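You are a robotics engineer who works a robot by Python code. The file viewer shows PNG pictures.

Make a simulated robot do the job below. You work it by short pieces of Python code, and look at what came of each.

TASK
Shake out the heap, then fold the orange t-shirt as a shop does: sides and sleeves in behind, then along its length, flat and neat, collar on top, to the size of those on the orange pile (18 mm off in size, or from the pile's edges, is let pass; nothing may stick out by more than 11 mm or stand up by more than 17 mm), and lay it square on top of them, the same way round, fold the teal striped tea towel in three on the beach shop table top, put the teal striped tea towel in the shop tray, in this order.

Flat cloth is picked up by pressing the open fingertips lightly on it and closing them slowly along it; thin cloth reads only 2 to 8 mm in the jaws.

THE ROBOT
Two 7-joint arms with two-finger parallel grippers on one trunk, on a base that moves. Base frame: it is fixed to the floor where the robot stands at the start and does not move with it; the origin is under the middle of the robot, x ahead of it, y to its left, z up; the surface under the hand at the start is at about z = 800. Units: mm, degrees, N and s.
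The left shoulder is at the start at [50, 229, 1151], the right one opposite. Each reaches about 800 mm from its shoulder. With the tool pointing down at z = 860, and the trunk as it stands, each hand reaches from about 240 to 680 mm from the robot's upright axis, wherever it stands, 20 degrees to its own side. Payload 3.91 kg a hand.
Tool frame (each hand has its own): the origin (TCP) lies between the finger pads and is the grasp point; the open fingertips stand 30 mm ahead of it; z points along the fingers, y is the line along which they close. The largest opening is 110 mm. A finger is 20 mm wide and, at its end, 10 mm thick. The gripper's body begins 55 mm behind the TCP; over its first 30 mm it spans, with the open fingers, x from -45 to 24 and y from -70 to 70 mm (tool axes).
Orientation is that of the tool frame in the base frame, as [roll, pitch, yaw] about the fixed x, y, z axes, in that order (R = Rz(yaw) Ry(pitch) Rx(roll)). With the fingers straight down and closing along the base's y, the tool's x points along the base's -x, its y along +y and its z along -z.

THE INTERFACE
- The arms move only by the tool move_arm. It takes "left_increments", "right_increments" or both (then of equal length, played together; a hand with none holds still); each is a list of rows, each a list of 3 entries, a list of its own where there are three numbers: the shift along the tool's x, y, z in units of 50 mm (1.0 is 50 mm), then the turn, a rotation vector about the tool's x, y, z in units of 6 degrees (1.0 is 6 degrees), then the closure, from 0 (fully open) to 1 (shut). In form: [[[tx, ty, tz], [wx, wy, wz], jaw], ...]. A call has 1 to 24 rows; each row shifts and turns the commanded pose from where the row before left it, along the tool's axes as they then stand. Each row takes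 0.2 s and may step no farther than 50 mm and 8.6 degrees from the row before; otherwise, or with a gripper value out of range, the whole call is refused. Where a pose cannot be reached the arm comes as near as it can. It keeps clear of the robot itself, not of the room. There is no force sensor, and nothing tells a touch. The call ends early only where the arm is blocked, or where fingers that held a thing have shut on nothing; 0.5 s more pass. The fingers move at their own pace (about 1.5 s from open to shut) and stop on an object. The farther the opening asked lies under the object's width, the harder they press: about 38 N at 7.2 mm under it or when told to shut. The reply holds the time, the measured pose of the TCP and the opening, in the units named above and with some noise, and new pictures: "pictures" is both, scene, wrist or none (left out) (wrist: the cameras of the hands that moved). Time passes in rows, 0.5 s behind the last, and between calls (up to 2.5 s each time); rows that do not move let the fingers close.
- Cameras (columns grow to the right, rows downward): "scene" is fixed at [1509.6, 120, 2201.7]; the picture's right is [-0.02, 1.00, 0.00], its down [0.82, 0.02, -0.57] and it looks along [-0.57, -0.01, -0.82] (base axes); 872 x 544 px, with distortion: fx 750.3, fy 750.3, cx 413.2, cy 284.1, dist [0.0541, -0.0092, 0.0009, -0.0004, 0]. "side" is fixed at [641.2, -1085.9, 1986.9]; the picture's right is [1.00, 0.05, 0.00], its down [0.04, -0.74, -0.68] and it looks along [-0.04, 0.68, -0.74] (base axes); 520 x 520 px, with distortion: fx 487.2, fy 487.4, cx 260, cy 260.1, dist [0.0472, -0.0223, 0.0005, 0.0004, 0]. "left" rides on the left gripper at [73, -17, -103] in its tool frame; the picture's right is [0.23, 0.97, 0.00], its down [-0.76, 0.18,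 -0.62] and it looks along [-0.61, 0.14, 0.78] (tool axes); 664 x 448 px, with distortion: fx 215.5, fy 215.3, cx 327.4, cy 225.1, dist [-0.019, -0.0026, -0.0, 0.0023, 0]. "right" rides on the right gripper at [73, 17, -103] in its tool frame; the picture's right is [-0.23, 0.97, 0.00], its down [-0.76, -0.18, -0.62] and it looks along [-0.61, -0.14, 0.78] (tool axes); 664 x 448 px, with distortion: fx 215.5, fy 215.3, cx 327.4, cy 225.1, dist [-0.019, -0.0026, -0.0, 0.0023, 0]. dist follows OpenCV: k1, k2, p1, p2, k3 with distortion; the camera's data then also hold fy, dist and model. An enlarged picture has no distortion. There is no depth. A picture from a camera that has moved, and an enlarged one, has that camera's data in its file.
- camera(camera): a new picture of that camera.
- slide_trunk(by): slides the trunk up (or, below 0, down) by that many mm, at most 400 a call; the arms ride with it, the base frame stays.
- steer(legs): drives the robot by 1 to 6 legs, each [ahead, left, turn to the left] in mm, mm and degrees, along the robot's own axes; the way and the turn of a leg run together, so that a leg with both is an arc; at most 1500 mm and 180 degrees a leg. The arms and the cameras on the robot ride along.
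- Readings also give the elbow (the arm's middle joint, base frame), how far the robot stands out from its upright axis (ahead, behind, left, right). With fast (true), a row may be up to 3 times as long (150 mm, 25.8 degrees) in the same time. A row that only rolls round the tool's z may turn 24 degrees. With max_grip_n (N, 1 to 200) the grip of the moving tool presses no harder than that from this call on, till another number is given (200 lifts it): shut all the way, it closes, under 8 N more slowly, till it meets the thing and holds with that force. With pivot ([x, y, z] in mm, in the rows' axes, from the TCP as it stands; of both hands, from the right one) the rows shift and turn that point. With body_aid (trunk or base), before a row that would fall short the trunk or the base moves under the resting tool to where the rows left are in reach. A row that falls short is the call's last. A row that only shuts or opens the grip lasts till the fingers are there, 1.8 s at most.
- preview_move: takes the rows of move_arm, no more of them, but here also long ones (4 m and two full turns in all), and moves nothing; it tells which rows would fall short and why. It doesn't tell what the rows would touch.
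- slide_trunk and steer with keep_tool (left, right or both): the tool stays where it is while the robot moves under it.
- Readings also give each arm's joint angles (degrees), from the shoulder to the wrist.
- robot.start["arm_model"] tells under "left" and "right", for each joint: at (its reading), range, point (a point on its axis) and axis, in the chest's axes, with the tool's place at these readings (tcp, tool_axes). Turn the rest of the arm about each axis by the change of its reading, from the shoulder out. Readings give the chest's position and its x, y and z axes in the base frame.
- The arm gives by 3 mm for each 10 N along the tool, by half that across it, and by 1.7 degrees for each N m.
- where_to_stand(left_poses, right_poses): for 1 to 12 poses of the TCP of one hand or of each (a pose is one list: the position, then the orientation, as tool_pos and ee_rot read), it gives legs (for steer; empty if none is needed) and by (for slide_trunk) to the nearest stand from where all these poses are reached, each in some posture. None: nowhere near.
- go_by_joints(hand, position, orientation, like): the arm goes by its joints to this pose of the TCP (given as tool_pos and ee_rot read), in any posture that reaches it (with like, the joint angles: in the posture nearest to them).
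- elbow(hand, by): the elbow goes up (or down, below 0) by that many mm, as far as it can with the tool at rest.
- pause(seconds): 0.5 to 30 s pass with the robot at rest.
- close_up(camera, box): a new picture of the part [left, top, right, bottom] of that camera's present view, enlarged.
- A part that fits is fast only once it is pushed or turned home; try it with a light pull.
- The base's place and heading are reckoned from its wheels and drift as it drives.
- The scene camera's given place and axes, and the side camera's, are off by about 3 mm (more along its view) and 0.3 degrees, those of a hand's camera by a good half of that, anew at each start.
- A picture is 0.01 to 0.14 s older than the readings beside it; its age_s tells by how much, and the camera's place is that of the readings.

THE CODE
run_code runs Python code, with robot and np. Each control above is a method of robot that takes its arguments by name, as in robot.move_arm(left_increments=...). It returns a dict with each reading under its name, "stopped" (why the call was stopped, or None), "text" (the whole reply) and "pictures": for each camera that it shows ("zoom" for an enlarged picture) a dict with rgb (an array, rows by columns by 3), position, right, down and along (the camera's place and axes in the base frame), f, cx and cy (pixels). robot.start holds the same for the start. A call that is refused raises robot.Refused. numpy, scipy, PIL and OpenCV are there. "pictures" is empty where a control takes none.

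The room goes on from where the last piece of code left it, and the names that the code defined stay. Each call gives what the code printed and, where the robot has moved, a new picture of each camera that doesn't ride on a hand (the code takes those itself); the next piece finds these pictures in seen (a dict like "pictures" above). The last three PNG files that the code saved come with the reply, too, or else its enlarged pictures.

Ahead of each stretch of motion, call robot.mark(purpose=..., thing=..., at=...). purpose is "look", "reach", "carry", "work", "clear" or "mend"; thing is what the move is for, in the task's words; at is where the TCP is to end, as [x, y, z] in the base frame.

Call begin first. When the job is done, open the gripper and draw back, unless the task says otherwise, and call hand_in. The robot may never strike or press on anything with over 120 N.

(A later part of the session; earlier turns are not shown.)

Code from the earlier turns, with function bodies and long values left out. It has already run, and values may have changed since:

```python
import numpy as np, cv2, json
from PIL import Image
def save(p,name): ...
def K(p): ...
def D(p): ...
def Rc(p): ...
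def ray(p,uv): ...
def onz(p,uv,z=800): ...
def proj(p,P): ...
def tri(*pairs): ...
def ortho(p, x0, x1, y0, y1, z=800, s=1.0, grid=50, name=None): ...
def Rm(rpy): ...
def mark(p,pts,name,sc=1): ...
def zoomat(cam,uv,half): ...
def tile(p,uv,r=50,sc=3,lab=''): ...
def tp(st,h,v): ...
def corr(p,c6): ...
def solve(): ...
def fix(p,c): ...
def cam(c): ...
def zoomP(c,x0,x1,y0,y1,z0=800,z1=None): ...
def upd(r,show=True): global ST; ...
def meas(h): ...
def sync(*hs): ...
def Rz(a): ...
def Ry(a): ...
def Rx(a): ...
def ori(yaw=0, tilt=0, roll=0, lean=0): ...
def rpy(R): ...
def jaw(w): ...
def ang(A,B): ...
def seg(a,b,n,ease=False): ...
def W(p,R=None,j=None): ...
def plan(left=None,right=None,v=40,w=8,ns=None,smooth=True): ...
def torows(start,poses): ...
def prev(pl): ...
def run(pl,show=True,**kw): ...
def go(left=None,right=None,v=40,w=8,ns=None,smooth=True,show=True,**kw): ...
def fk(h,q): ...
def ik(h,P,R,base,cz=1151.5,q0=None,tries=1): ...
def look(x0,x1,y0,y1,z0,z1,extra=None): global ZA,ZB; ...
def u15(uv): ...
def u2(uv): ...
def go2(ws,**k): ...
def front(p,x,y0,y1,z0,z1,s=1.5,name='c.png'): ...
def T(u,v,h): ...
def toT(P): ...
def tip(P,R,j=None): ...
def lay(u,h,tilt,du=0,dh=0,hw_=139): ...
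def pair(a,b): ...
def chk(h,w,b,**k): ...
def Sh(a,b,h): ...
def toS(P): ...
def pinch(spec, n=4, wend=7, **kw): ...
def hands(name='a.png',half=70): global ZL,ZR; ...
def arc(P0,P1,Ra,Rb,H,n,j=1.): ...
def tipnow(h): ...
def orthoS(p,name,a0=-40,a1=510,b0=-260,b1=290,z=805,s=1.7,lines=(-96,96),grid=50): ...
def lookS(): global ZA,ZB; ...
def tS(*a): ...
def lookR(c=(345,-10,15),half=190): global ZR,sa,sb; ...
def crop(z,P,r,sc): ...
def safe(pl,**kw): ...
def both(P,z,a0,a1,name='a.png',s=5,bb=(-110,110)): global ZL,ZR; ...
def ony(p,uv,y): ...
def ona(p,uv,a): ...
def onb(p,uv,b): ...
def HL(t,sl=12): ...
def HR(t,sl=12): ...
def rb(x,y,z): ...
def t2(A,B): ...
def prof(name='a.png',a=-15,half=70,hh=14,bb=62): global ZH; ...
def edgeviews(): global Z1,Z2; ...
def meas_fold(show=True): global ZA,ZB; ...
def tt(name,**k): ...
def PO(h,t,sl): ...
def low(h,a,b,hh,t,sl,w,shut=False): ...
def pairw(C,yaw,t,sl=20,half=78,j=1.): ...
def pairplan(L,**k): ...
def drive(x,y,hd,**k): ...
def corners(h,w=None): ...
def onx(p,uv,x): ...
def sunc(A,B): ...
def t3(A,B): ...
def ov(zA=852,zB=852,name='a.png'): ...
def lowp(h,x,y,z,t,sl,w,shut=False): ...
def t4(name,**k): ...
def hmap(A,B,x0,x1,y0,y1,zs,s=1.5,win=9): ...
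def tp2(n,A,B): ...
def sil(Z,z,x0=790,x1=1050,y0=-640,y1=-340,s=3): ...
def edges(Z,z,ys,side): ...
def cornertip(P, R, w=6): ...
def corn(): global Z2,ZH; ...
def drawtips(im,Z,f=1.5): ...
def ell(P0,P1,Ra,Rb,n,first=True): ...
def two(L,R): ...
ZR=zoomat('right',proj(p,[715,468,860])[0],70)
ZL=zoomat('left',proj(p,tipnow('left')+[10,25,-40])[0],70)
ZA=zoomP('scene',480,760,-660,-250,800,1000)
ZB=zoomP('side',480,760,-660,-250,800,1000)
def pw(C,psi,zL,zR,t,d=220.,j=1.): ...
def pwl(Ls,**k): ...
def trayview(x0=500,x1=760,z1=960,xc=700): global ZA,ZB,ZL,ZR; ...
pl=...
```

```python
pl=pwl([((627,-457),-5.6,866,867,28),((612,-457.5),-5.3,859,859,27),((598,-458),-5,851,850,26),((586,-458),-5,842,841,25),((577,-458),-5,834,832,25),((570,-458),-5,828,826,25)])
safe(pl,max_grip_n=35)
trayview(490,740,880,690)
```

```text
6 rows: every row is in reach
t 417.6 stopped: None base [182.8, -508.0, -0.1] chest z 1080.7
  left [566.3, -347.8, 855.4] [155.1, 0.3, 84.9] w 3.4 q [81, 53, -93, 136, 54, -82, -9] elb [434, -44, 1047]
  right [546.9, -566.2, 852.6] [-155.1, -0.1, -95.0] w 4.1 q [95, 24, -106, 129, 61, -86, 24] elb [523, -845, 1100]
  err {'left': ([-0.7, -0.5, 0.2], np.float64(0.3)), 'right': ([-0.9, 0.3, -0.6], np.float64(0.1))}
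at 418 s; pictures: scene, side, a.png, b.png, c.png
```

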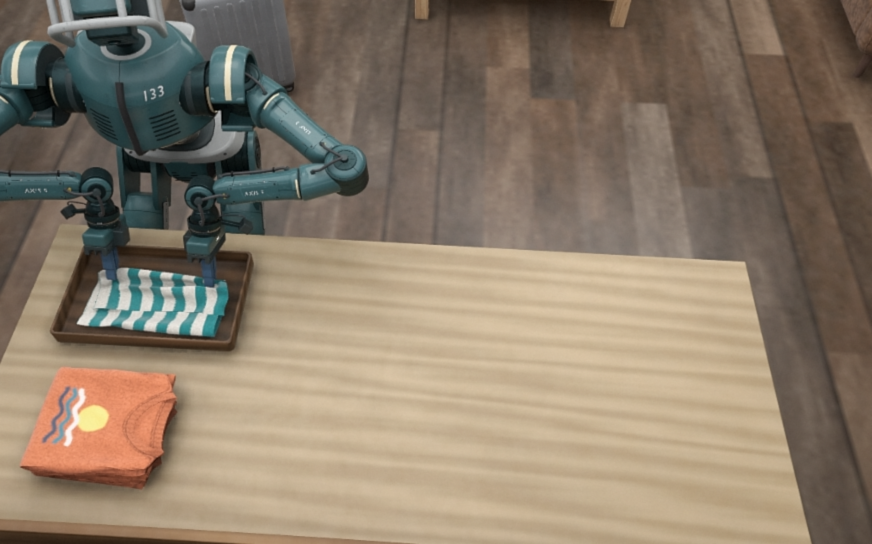

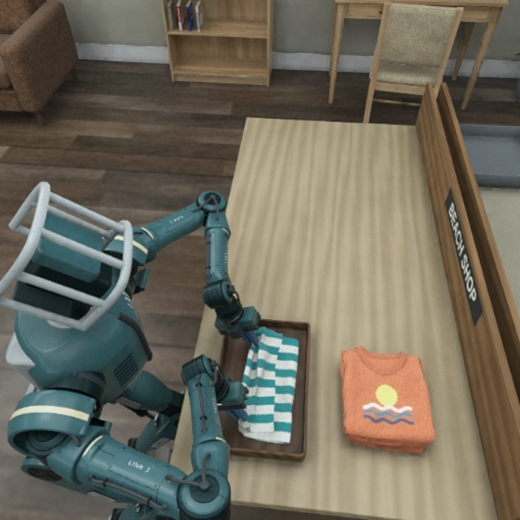

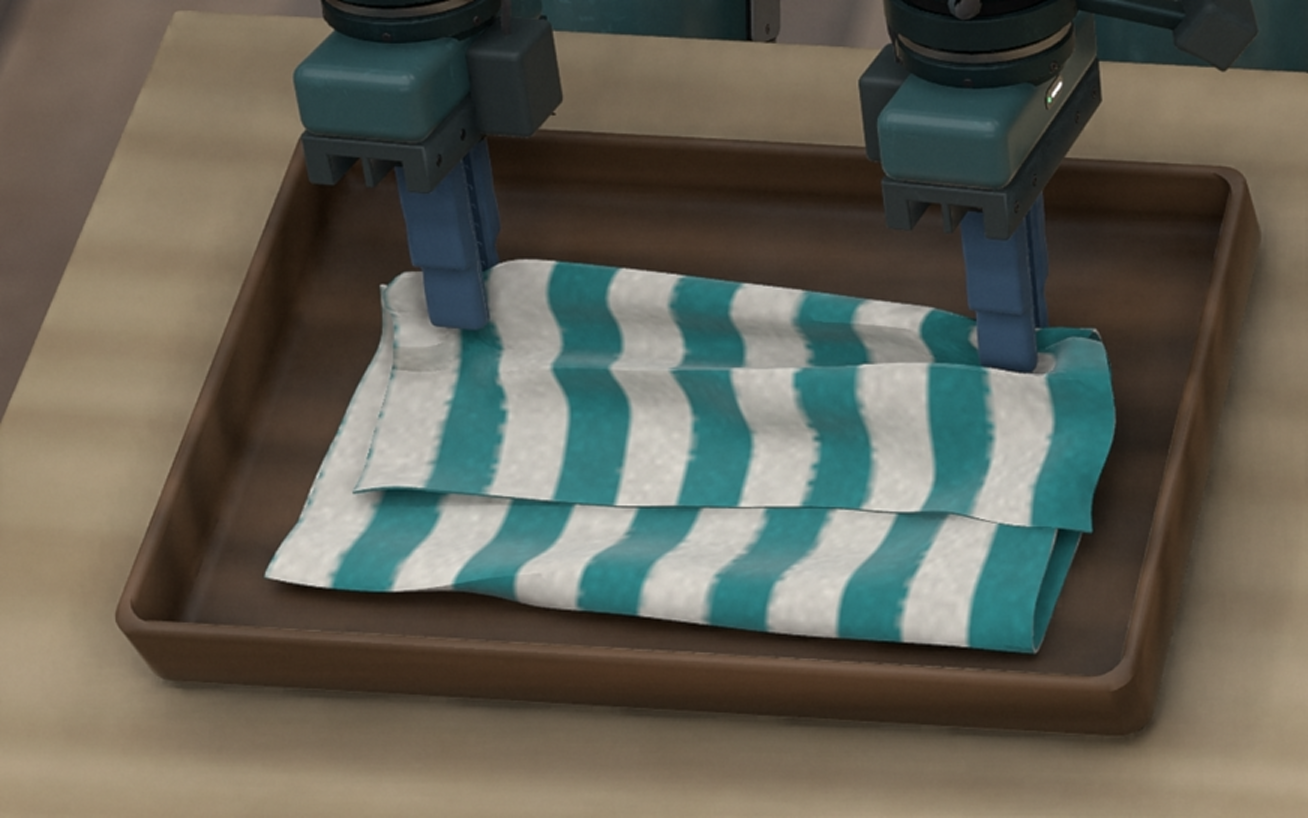

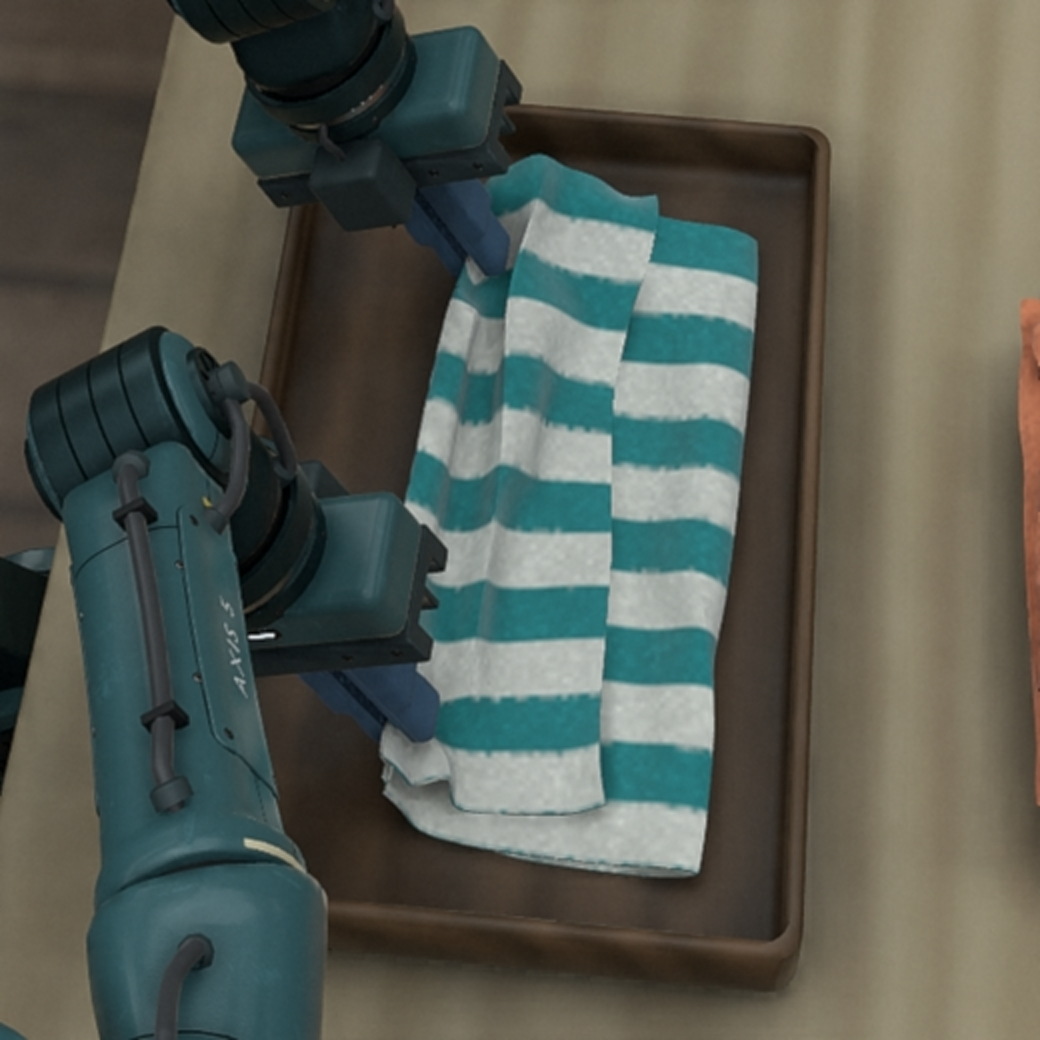

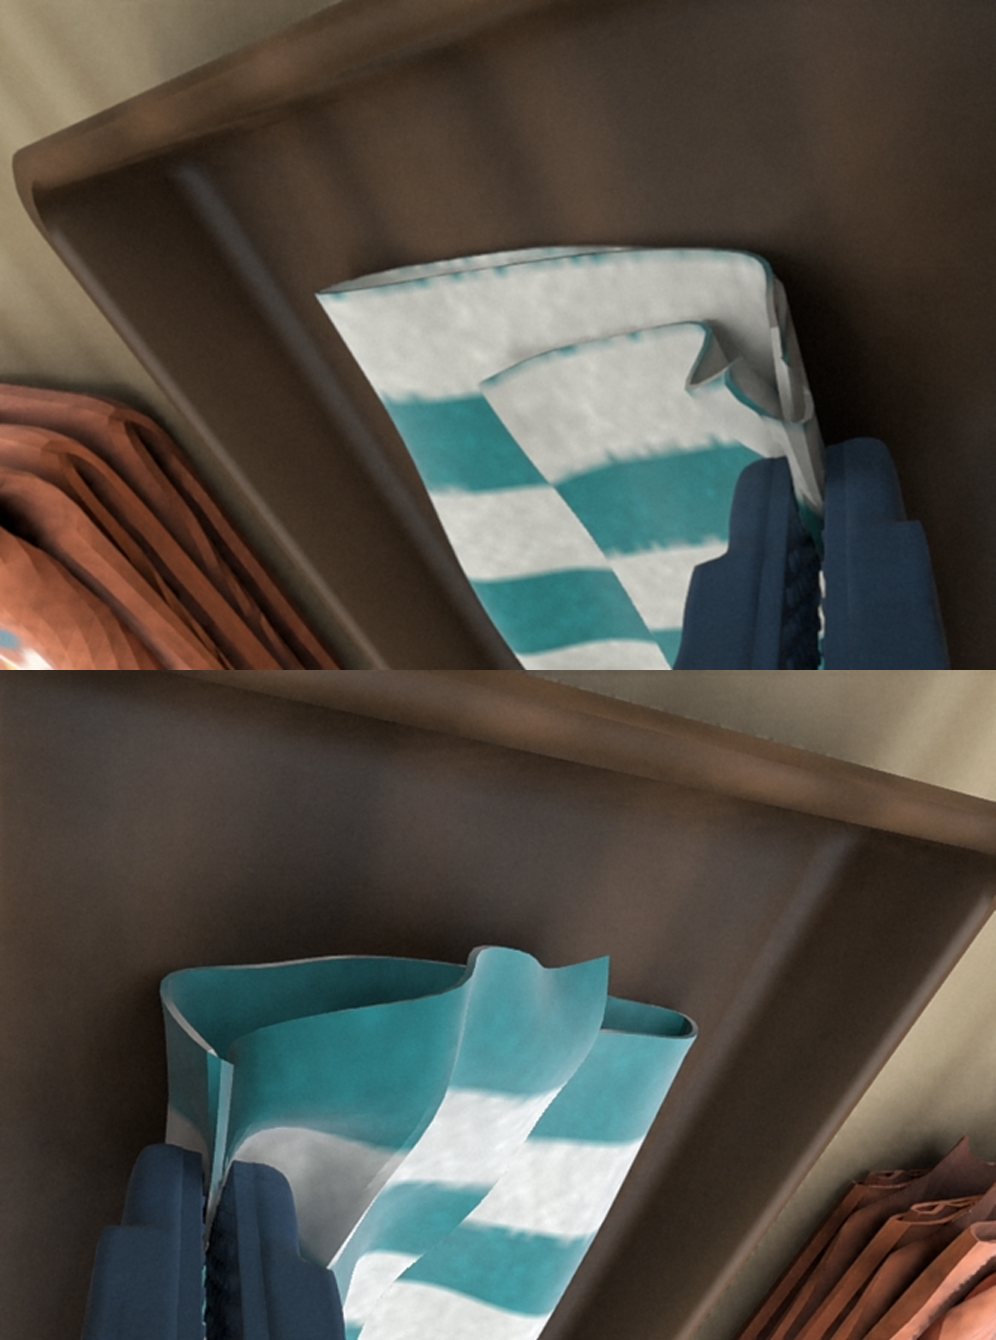

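```python
robot.mark(purpose='clear',thing='teal striped tea towel',at=[545,-567,925])
TL=tipnow('left');TR=tipnow('right')
pl={'left':[],'right':[]}
for dx,dz,t,w in[(-2,-1,25,10),(-7,-1,24,20),(-12,0,22,30),(-17,3,20,38),(-22,9,17,42),(-26,20,14,44),(-26,36,11,46),(-20,54,8,48),(-12,68,5,50)]:
    pl['left'].append(tip(TL+[dx,0,dz],ori(-4,t,-90),jaw(w)));pl['right'].append(tip(TR+[dx,0,dz],ori(-4,t,90),jaw(w)))
safe(pl,max_grip_n=35)
trayview(490,740,880,620)
```

```text
9 rows: every row is in reach
t 420.0 stopped: None base [182.8, -508.0, -0.1] chest z 1085.8
  left [564.3, -348.3, 925.2] [175.0, 0.1, 85.9] w 50.3 q [90, 48, -84, 124, 88, -94, -19] elb [455, -62, 1086]
  right [544.9, -566.7, 923.2] [-175.1, 0.2, -94.0] w 50.0 q [98, 28, -94, 119, 92, -87, 5] elb [511, -866, 1126]
  err {'left': ([-0.7, -0.1, -0.7], np.float64(0.1)), 'right': ([-0.9, 0.7, -0.7], np.float64(0.2))}
at 420 s; pictures: scene, side, a.png, b.png, c.png
```

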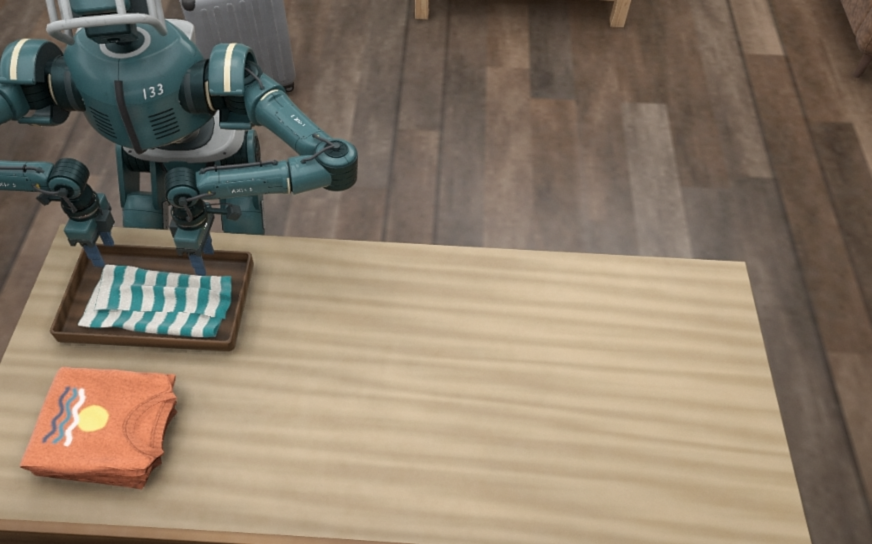

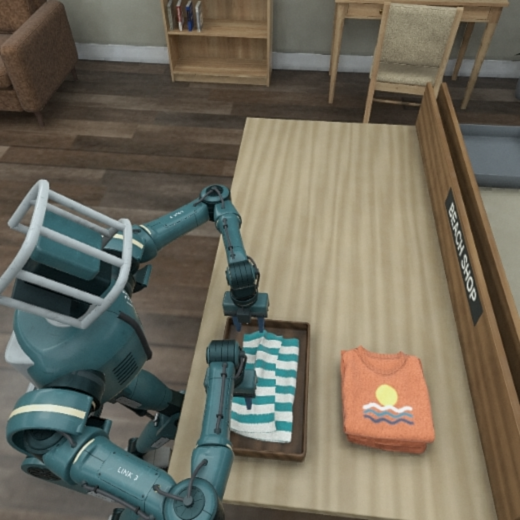

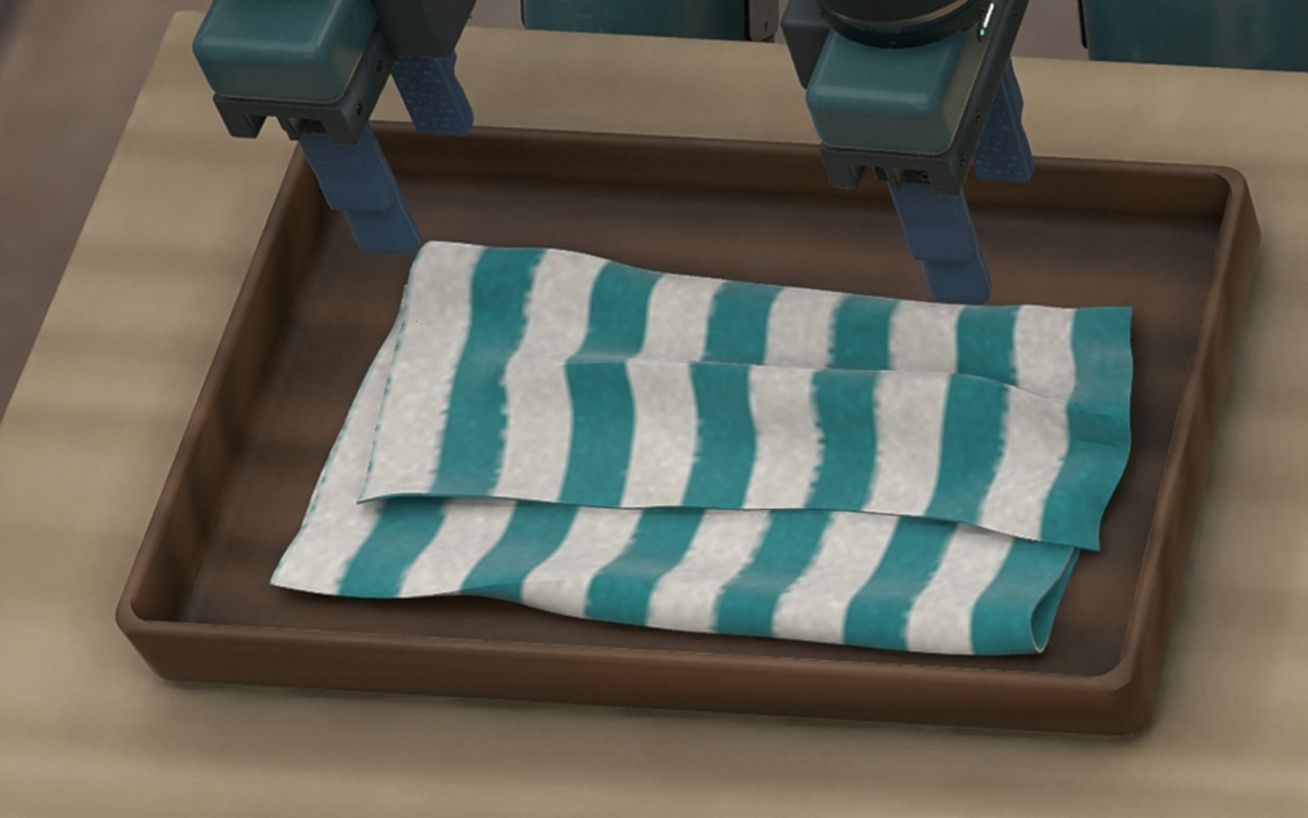

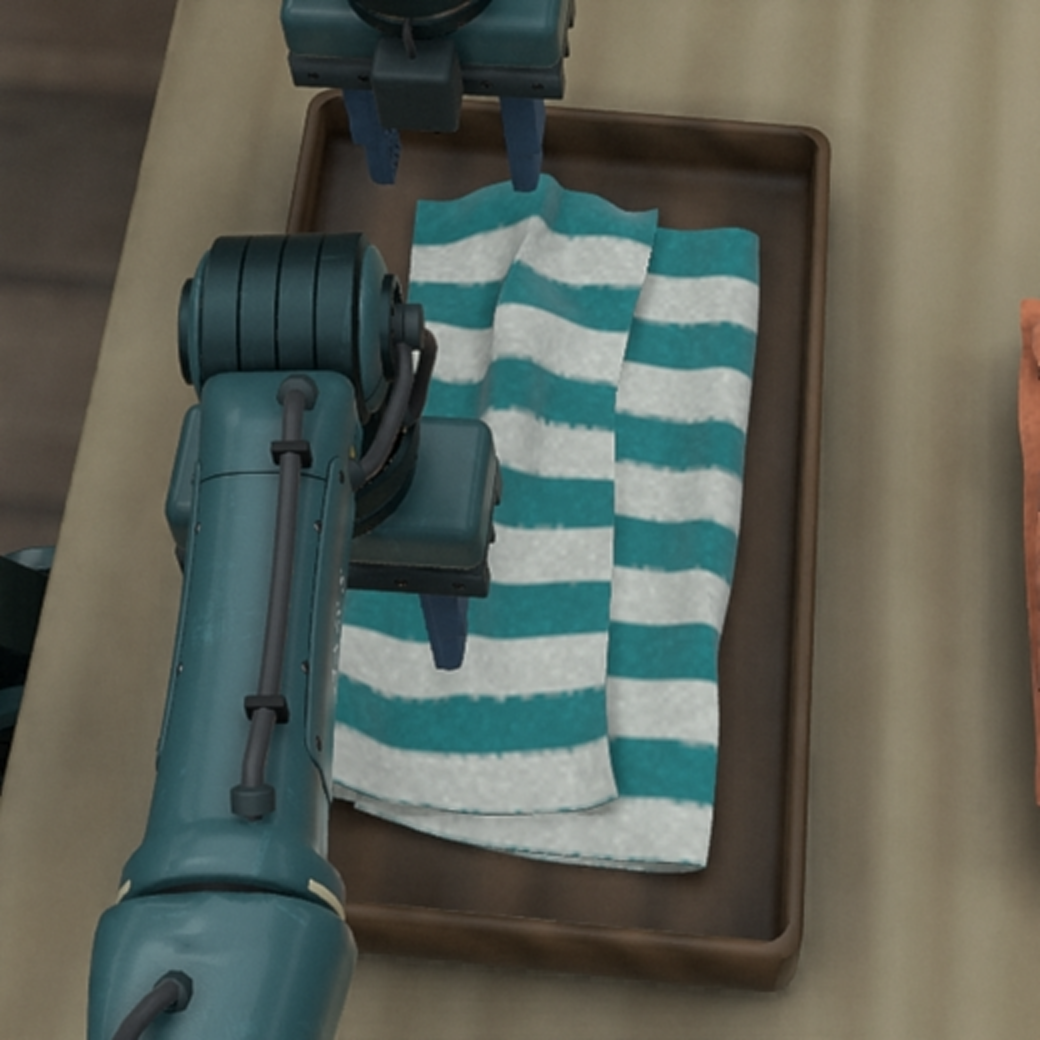

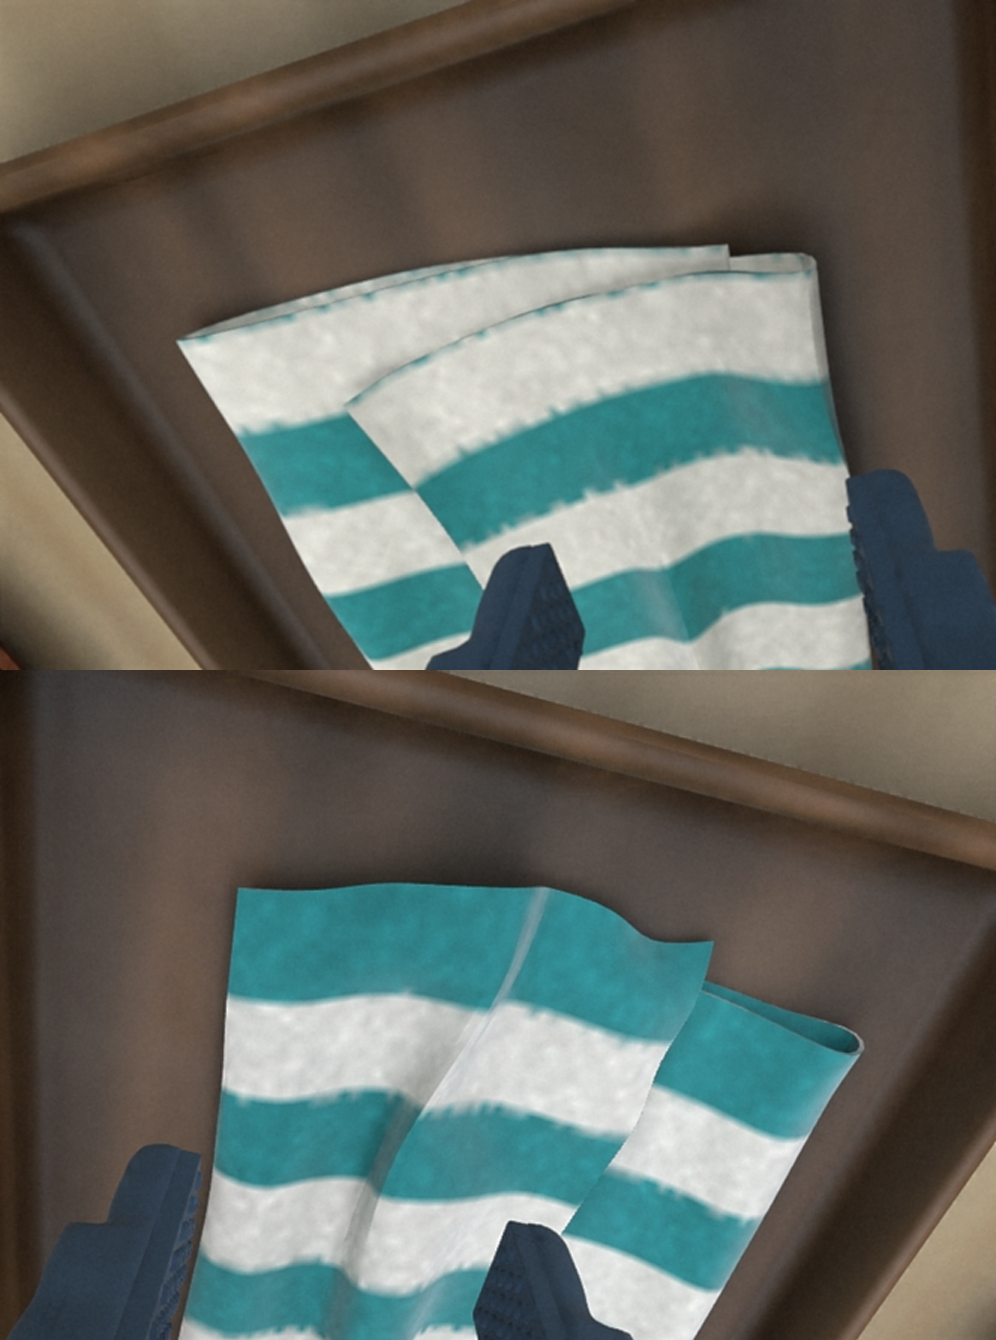

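```python
ortho(ZA,480,740,-660,-250,813,3.0,25,'a.png')
print('far right',tri((ZA,u15([272,582])),(ZB,u2([706,866]))))
print('far left',tri((ZA,u15([1040,650])),(ZB,u2([757,235]))))
print('hem2 right',tri((ZA,u15([359,502])),(ZB,u2([618,797]))))
print('hem2 left',tri((ZA,u15([1099,550])),(ZB,u2([657,210]))))
print('hem2 mid',tri((ZA,u15([686,507])),(ZB,u2([613,528]))))
print('near left',tri((ZA,u15([1131,307])),(ZB,u2([417,200]))))
print('ridge',tri((ZA,u15([1068,405])),(ZB,u2([537,217]))),tri((ZA,u15([950,375])),(ZB,u2([503,303]))),tri((ZA,u15([815,372])),(ZB,u2([497,408]))))
print('near right / hem1 (hand cam)',onz(ZR,u15([[815,262],[728,245],[178,342],[347,404]]),812).round(1))
H,Sc=hmap(ZA,ZB,520,710,-610,-290,np.arange(803,850,1.0))
for x in range(540,700,12):print(x,' '.join(('%4d'%H[int((x-520)*1.5),int((y+610)*1.5)] if Sc[int((x-520)*1.5),int((y+610)*1.5)]>.45 else '   .') for y in range(-595,-295,20)))
```

```text
far right (array([ 684.1, -606.3,  817.8]), [0.2, 0.2])
far left (array([ 704. , -314. ,  814.1]), [0.6, 0.6])
hem2 right (array([ 649.2, -581.7,  820. ]), [0.0, 0.0])
hem2 left (array([ 658.1, -300.4,  810.6]), [0.2, 0.2])
hem2 mid (array([ 643.2, -461. ,  811.2]), [0.2, 0.2])
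near left (array([ 548.6, -304.4,  815.5]), [0.5, 0.5])
ridge (array([ 603.7, -317.9,  827.2]), [0.1, 0.1]) (array([ 591.5, -364.9,  828.8]), [0.3, 0.3]) (array([ 591.8, -417.1,  829.1]), [0.1, 0.1])
near right / hem1 (hand cam) [[ 524.5 -586.7  812. ]
 [ 542.3 -595.4  812. ]
 [ 682.5 -612.6  812. ]
 [ 648.8 -586.8  812. ]]
540    .  833    .  823  819    .    .  816    .  810  815  836    .  812  814
552  815    .  821  817  817  825  809    .  842    .    .    .    .  813  815
564  812  814  813  812  813  824  842  846    .  843  841    .  817  815  815
576  812  813  812    .    .  823  841    .    .  815  813    .  815  814  818
588  812  812  812  817    .  842    .    .    .    .    .    .    .    .  820
600  812  812  812  813  813  813  813    .  822  829  829  828    .    .    .
612  812  813  812  812  812  811  811  812  813  814    .    .    .  816  816
624  812  813  813  812  812  812  811  812  812  812  813  815  815  815  816
636  812  848    .  814  813  811  812  812  812  812  812  813  815  817  819
648  812  821    .  810  813  810  811  810  811  811  810  812  810  818  834
660  814  813  813  813  812  811  811  811  810  811  810  810  810  811  812
672  816  816  816  819    .    .    .    .    .  813  812  812  812  813    .
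684  815  815  817  821    .  811    .  820  820    .  819    .  817    .    .
696  816  815  816  820  813  811  812  811    .    .  810    .  819  843  824
at 420 s; pictures: a.png
```

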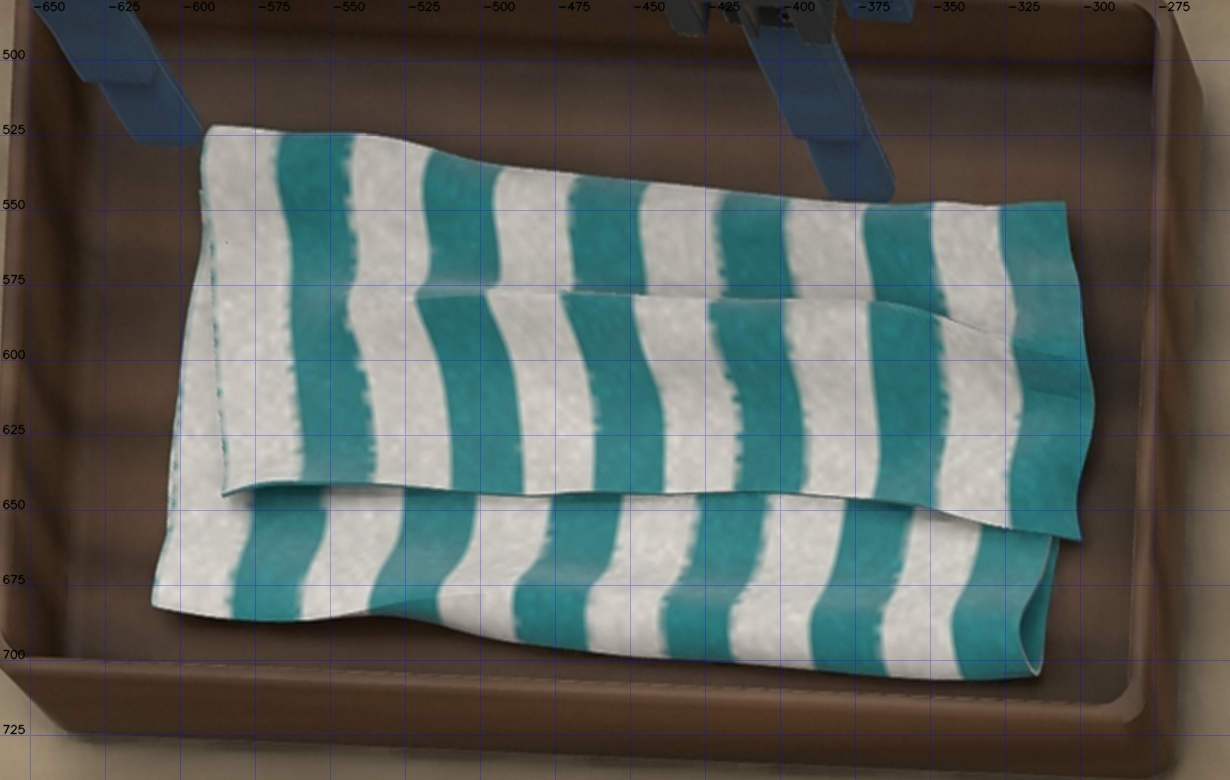

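```python
robot.mark(purpose='work',thing='teal striped tea towel',at=[599,-502,839])
RLs=ori(-2,0,-90,0);RRs=ori(-2,0,90,0)
SL=np.array([593,-367,0.]);SR=np.array([587,-505,0.])
TL=tipnow('left');TR=tipnow('right')
pl={'left':[],'right':[]}
for u,z,t in[(.25,888,4),(.55,876,2.5),(.82,860,1),(1,843,0),(1,827,0),(1,816,0),(1,810.5,0)]:
    p=TL+(SL-TL)*u;p[2]=z;pl['left'].append(tip(p,ori(-2,t,-90),jaw(42)))
    p=TR+(SR-TR)*u;p[2]=z-2.3;pl['right'].append(tip(p,ori(-2,t,90),jaw(42)))
safe(pl,max_grip_n=15)
trayview(490,740,880,620)
```

```text
7 rows: every row is in reach
t 421.7 stopped: None base [182.8, -508.0, -0.1] chest z 1083.6
  left [592.3, -367.3, 842.6] [179.8, 0.1, 88.1] w 42.2 q [82, 41, -90, 112, 82, -87, -21] elb [477, -90, 1049]
  right [586.3, -505.0, 839.7] [-179.9, 0.2, -91.9] w 42.5 q [89, 15, -99, 99, 88, -81, -4] elb [536, -798, 1077]
  err {'left': ([-0.7, -0.3, 2.1], np.float64(0.2)), 'right': ([-0.7, 0.0, 1.5], np.float64(0.2))}
at 422 s; pictures: scene, side, a.png, b.png, c.png
```

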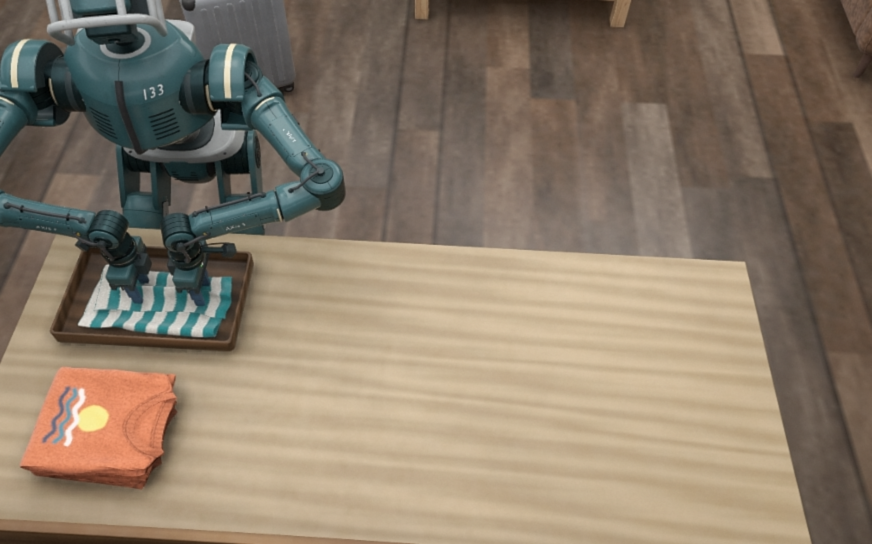

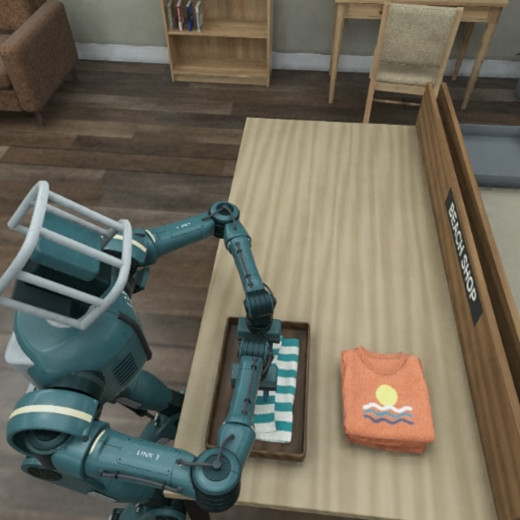

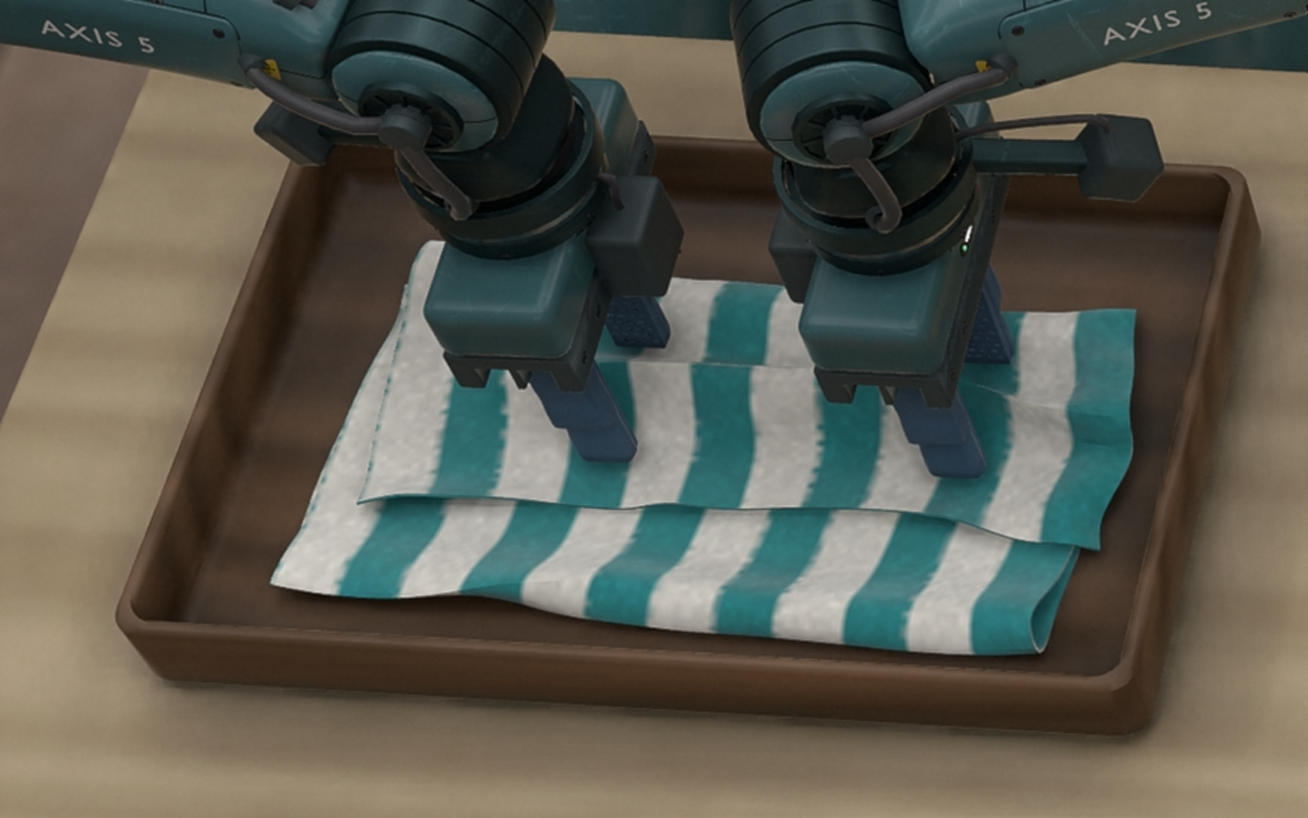

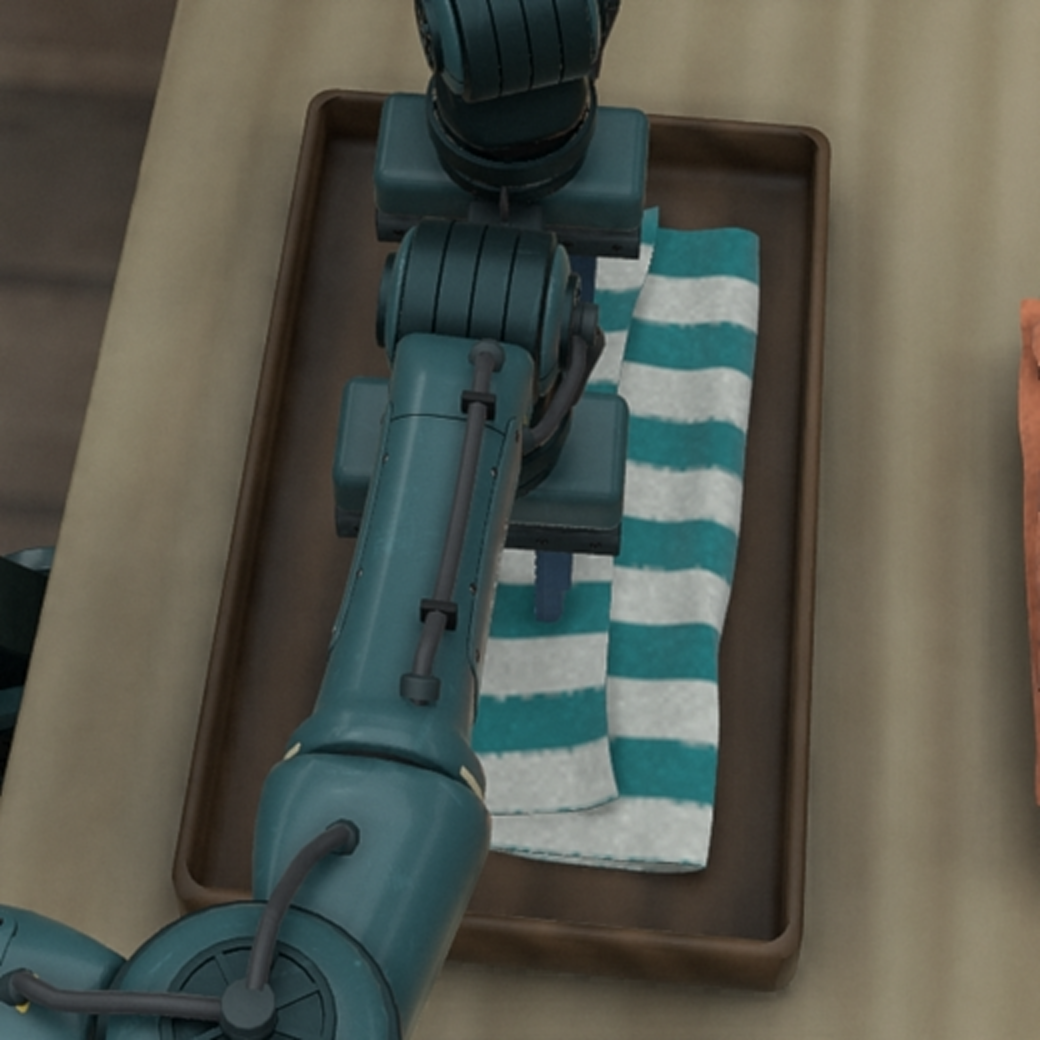

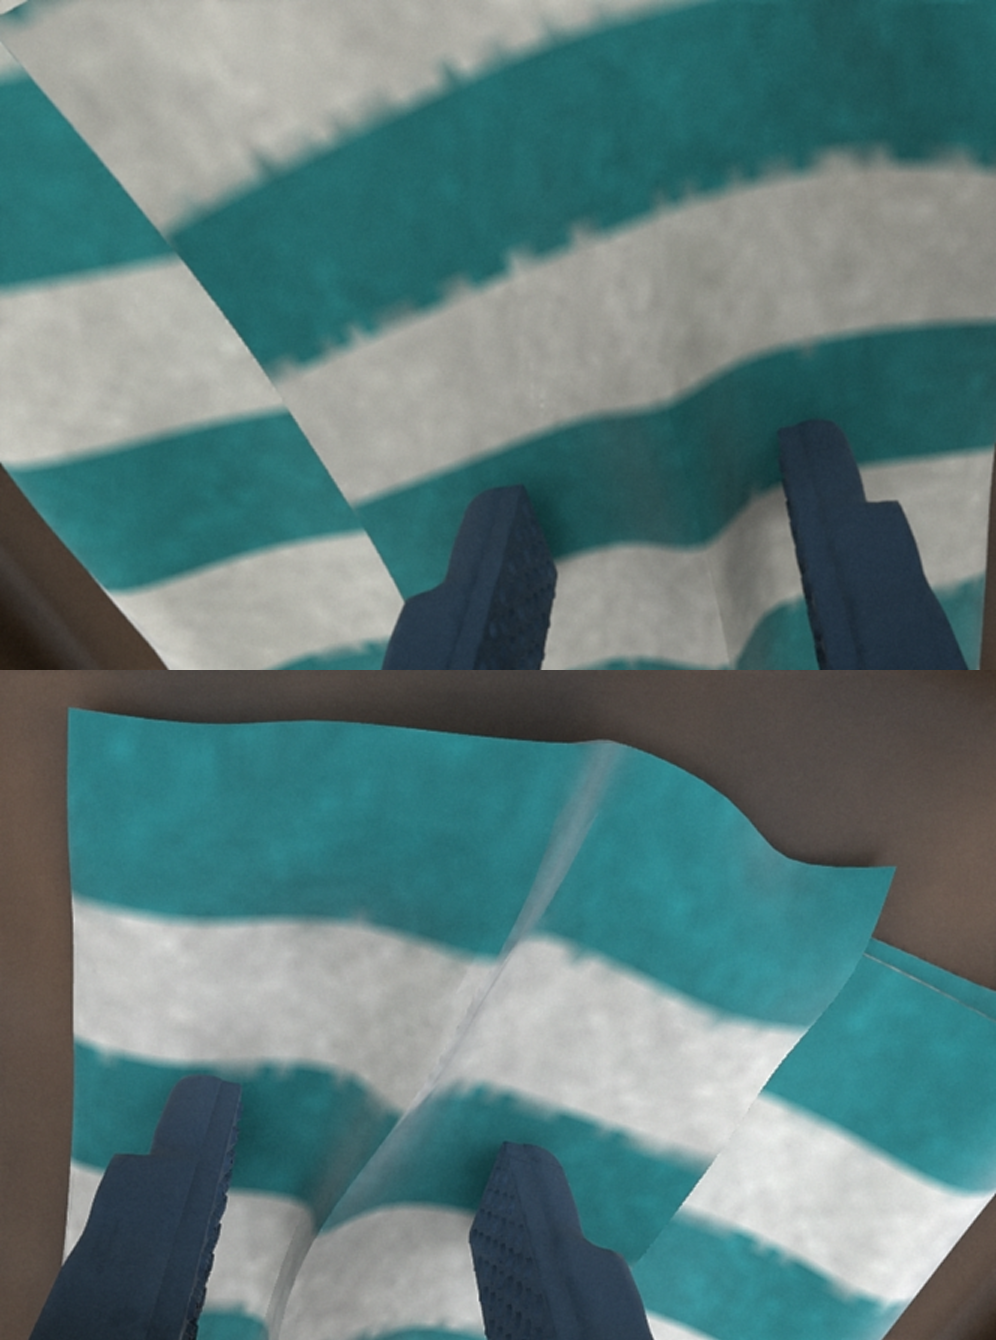

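```python
TL=tipnow('left');TR=tipnow('right');ax=Rz(-2)@np.array([1.,0,0])
pl={'left':[],'right':[]}
for i in range(1,6):
    dl=21*i/5;dr=16*i/5
    pl['left'].append(tip(TL+ax*dl/2+[0,0,.7],RLs,jaw(42+dl)));pl['right'].append(tip(TR+ax*dr/2+[0,0,.2],RRs,jaw(42+dr)))
run(pl,max_grip_n=15)
trayview(490,740,880,620)
```

```text
t 423.3 stopped: None base [182.8, -508.0, -0.1] chest z 1083.3
  left [601.9, -368.1, 842.8] [180.0, 0.2, 88.0] w 62.6 q [82, 40, -90, 110, 83, -87, -22] elb [480, -93, 1049]
  right [592.7, -504.5, 839.9] [180.0, 0.1, -92.1] w 57.5 q [89, 15, -99, 97, 88, -81, -5] elb [537, -796, 1076]
  err {'left': ([-1.6, -0.7, 1.6], np.float64(0.2)), 'right': ([-2.3, 0.8, 1.5], np.float64(0.1))}
at 423 s; pictures: scene, side, a.png, b.png, c.png
```

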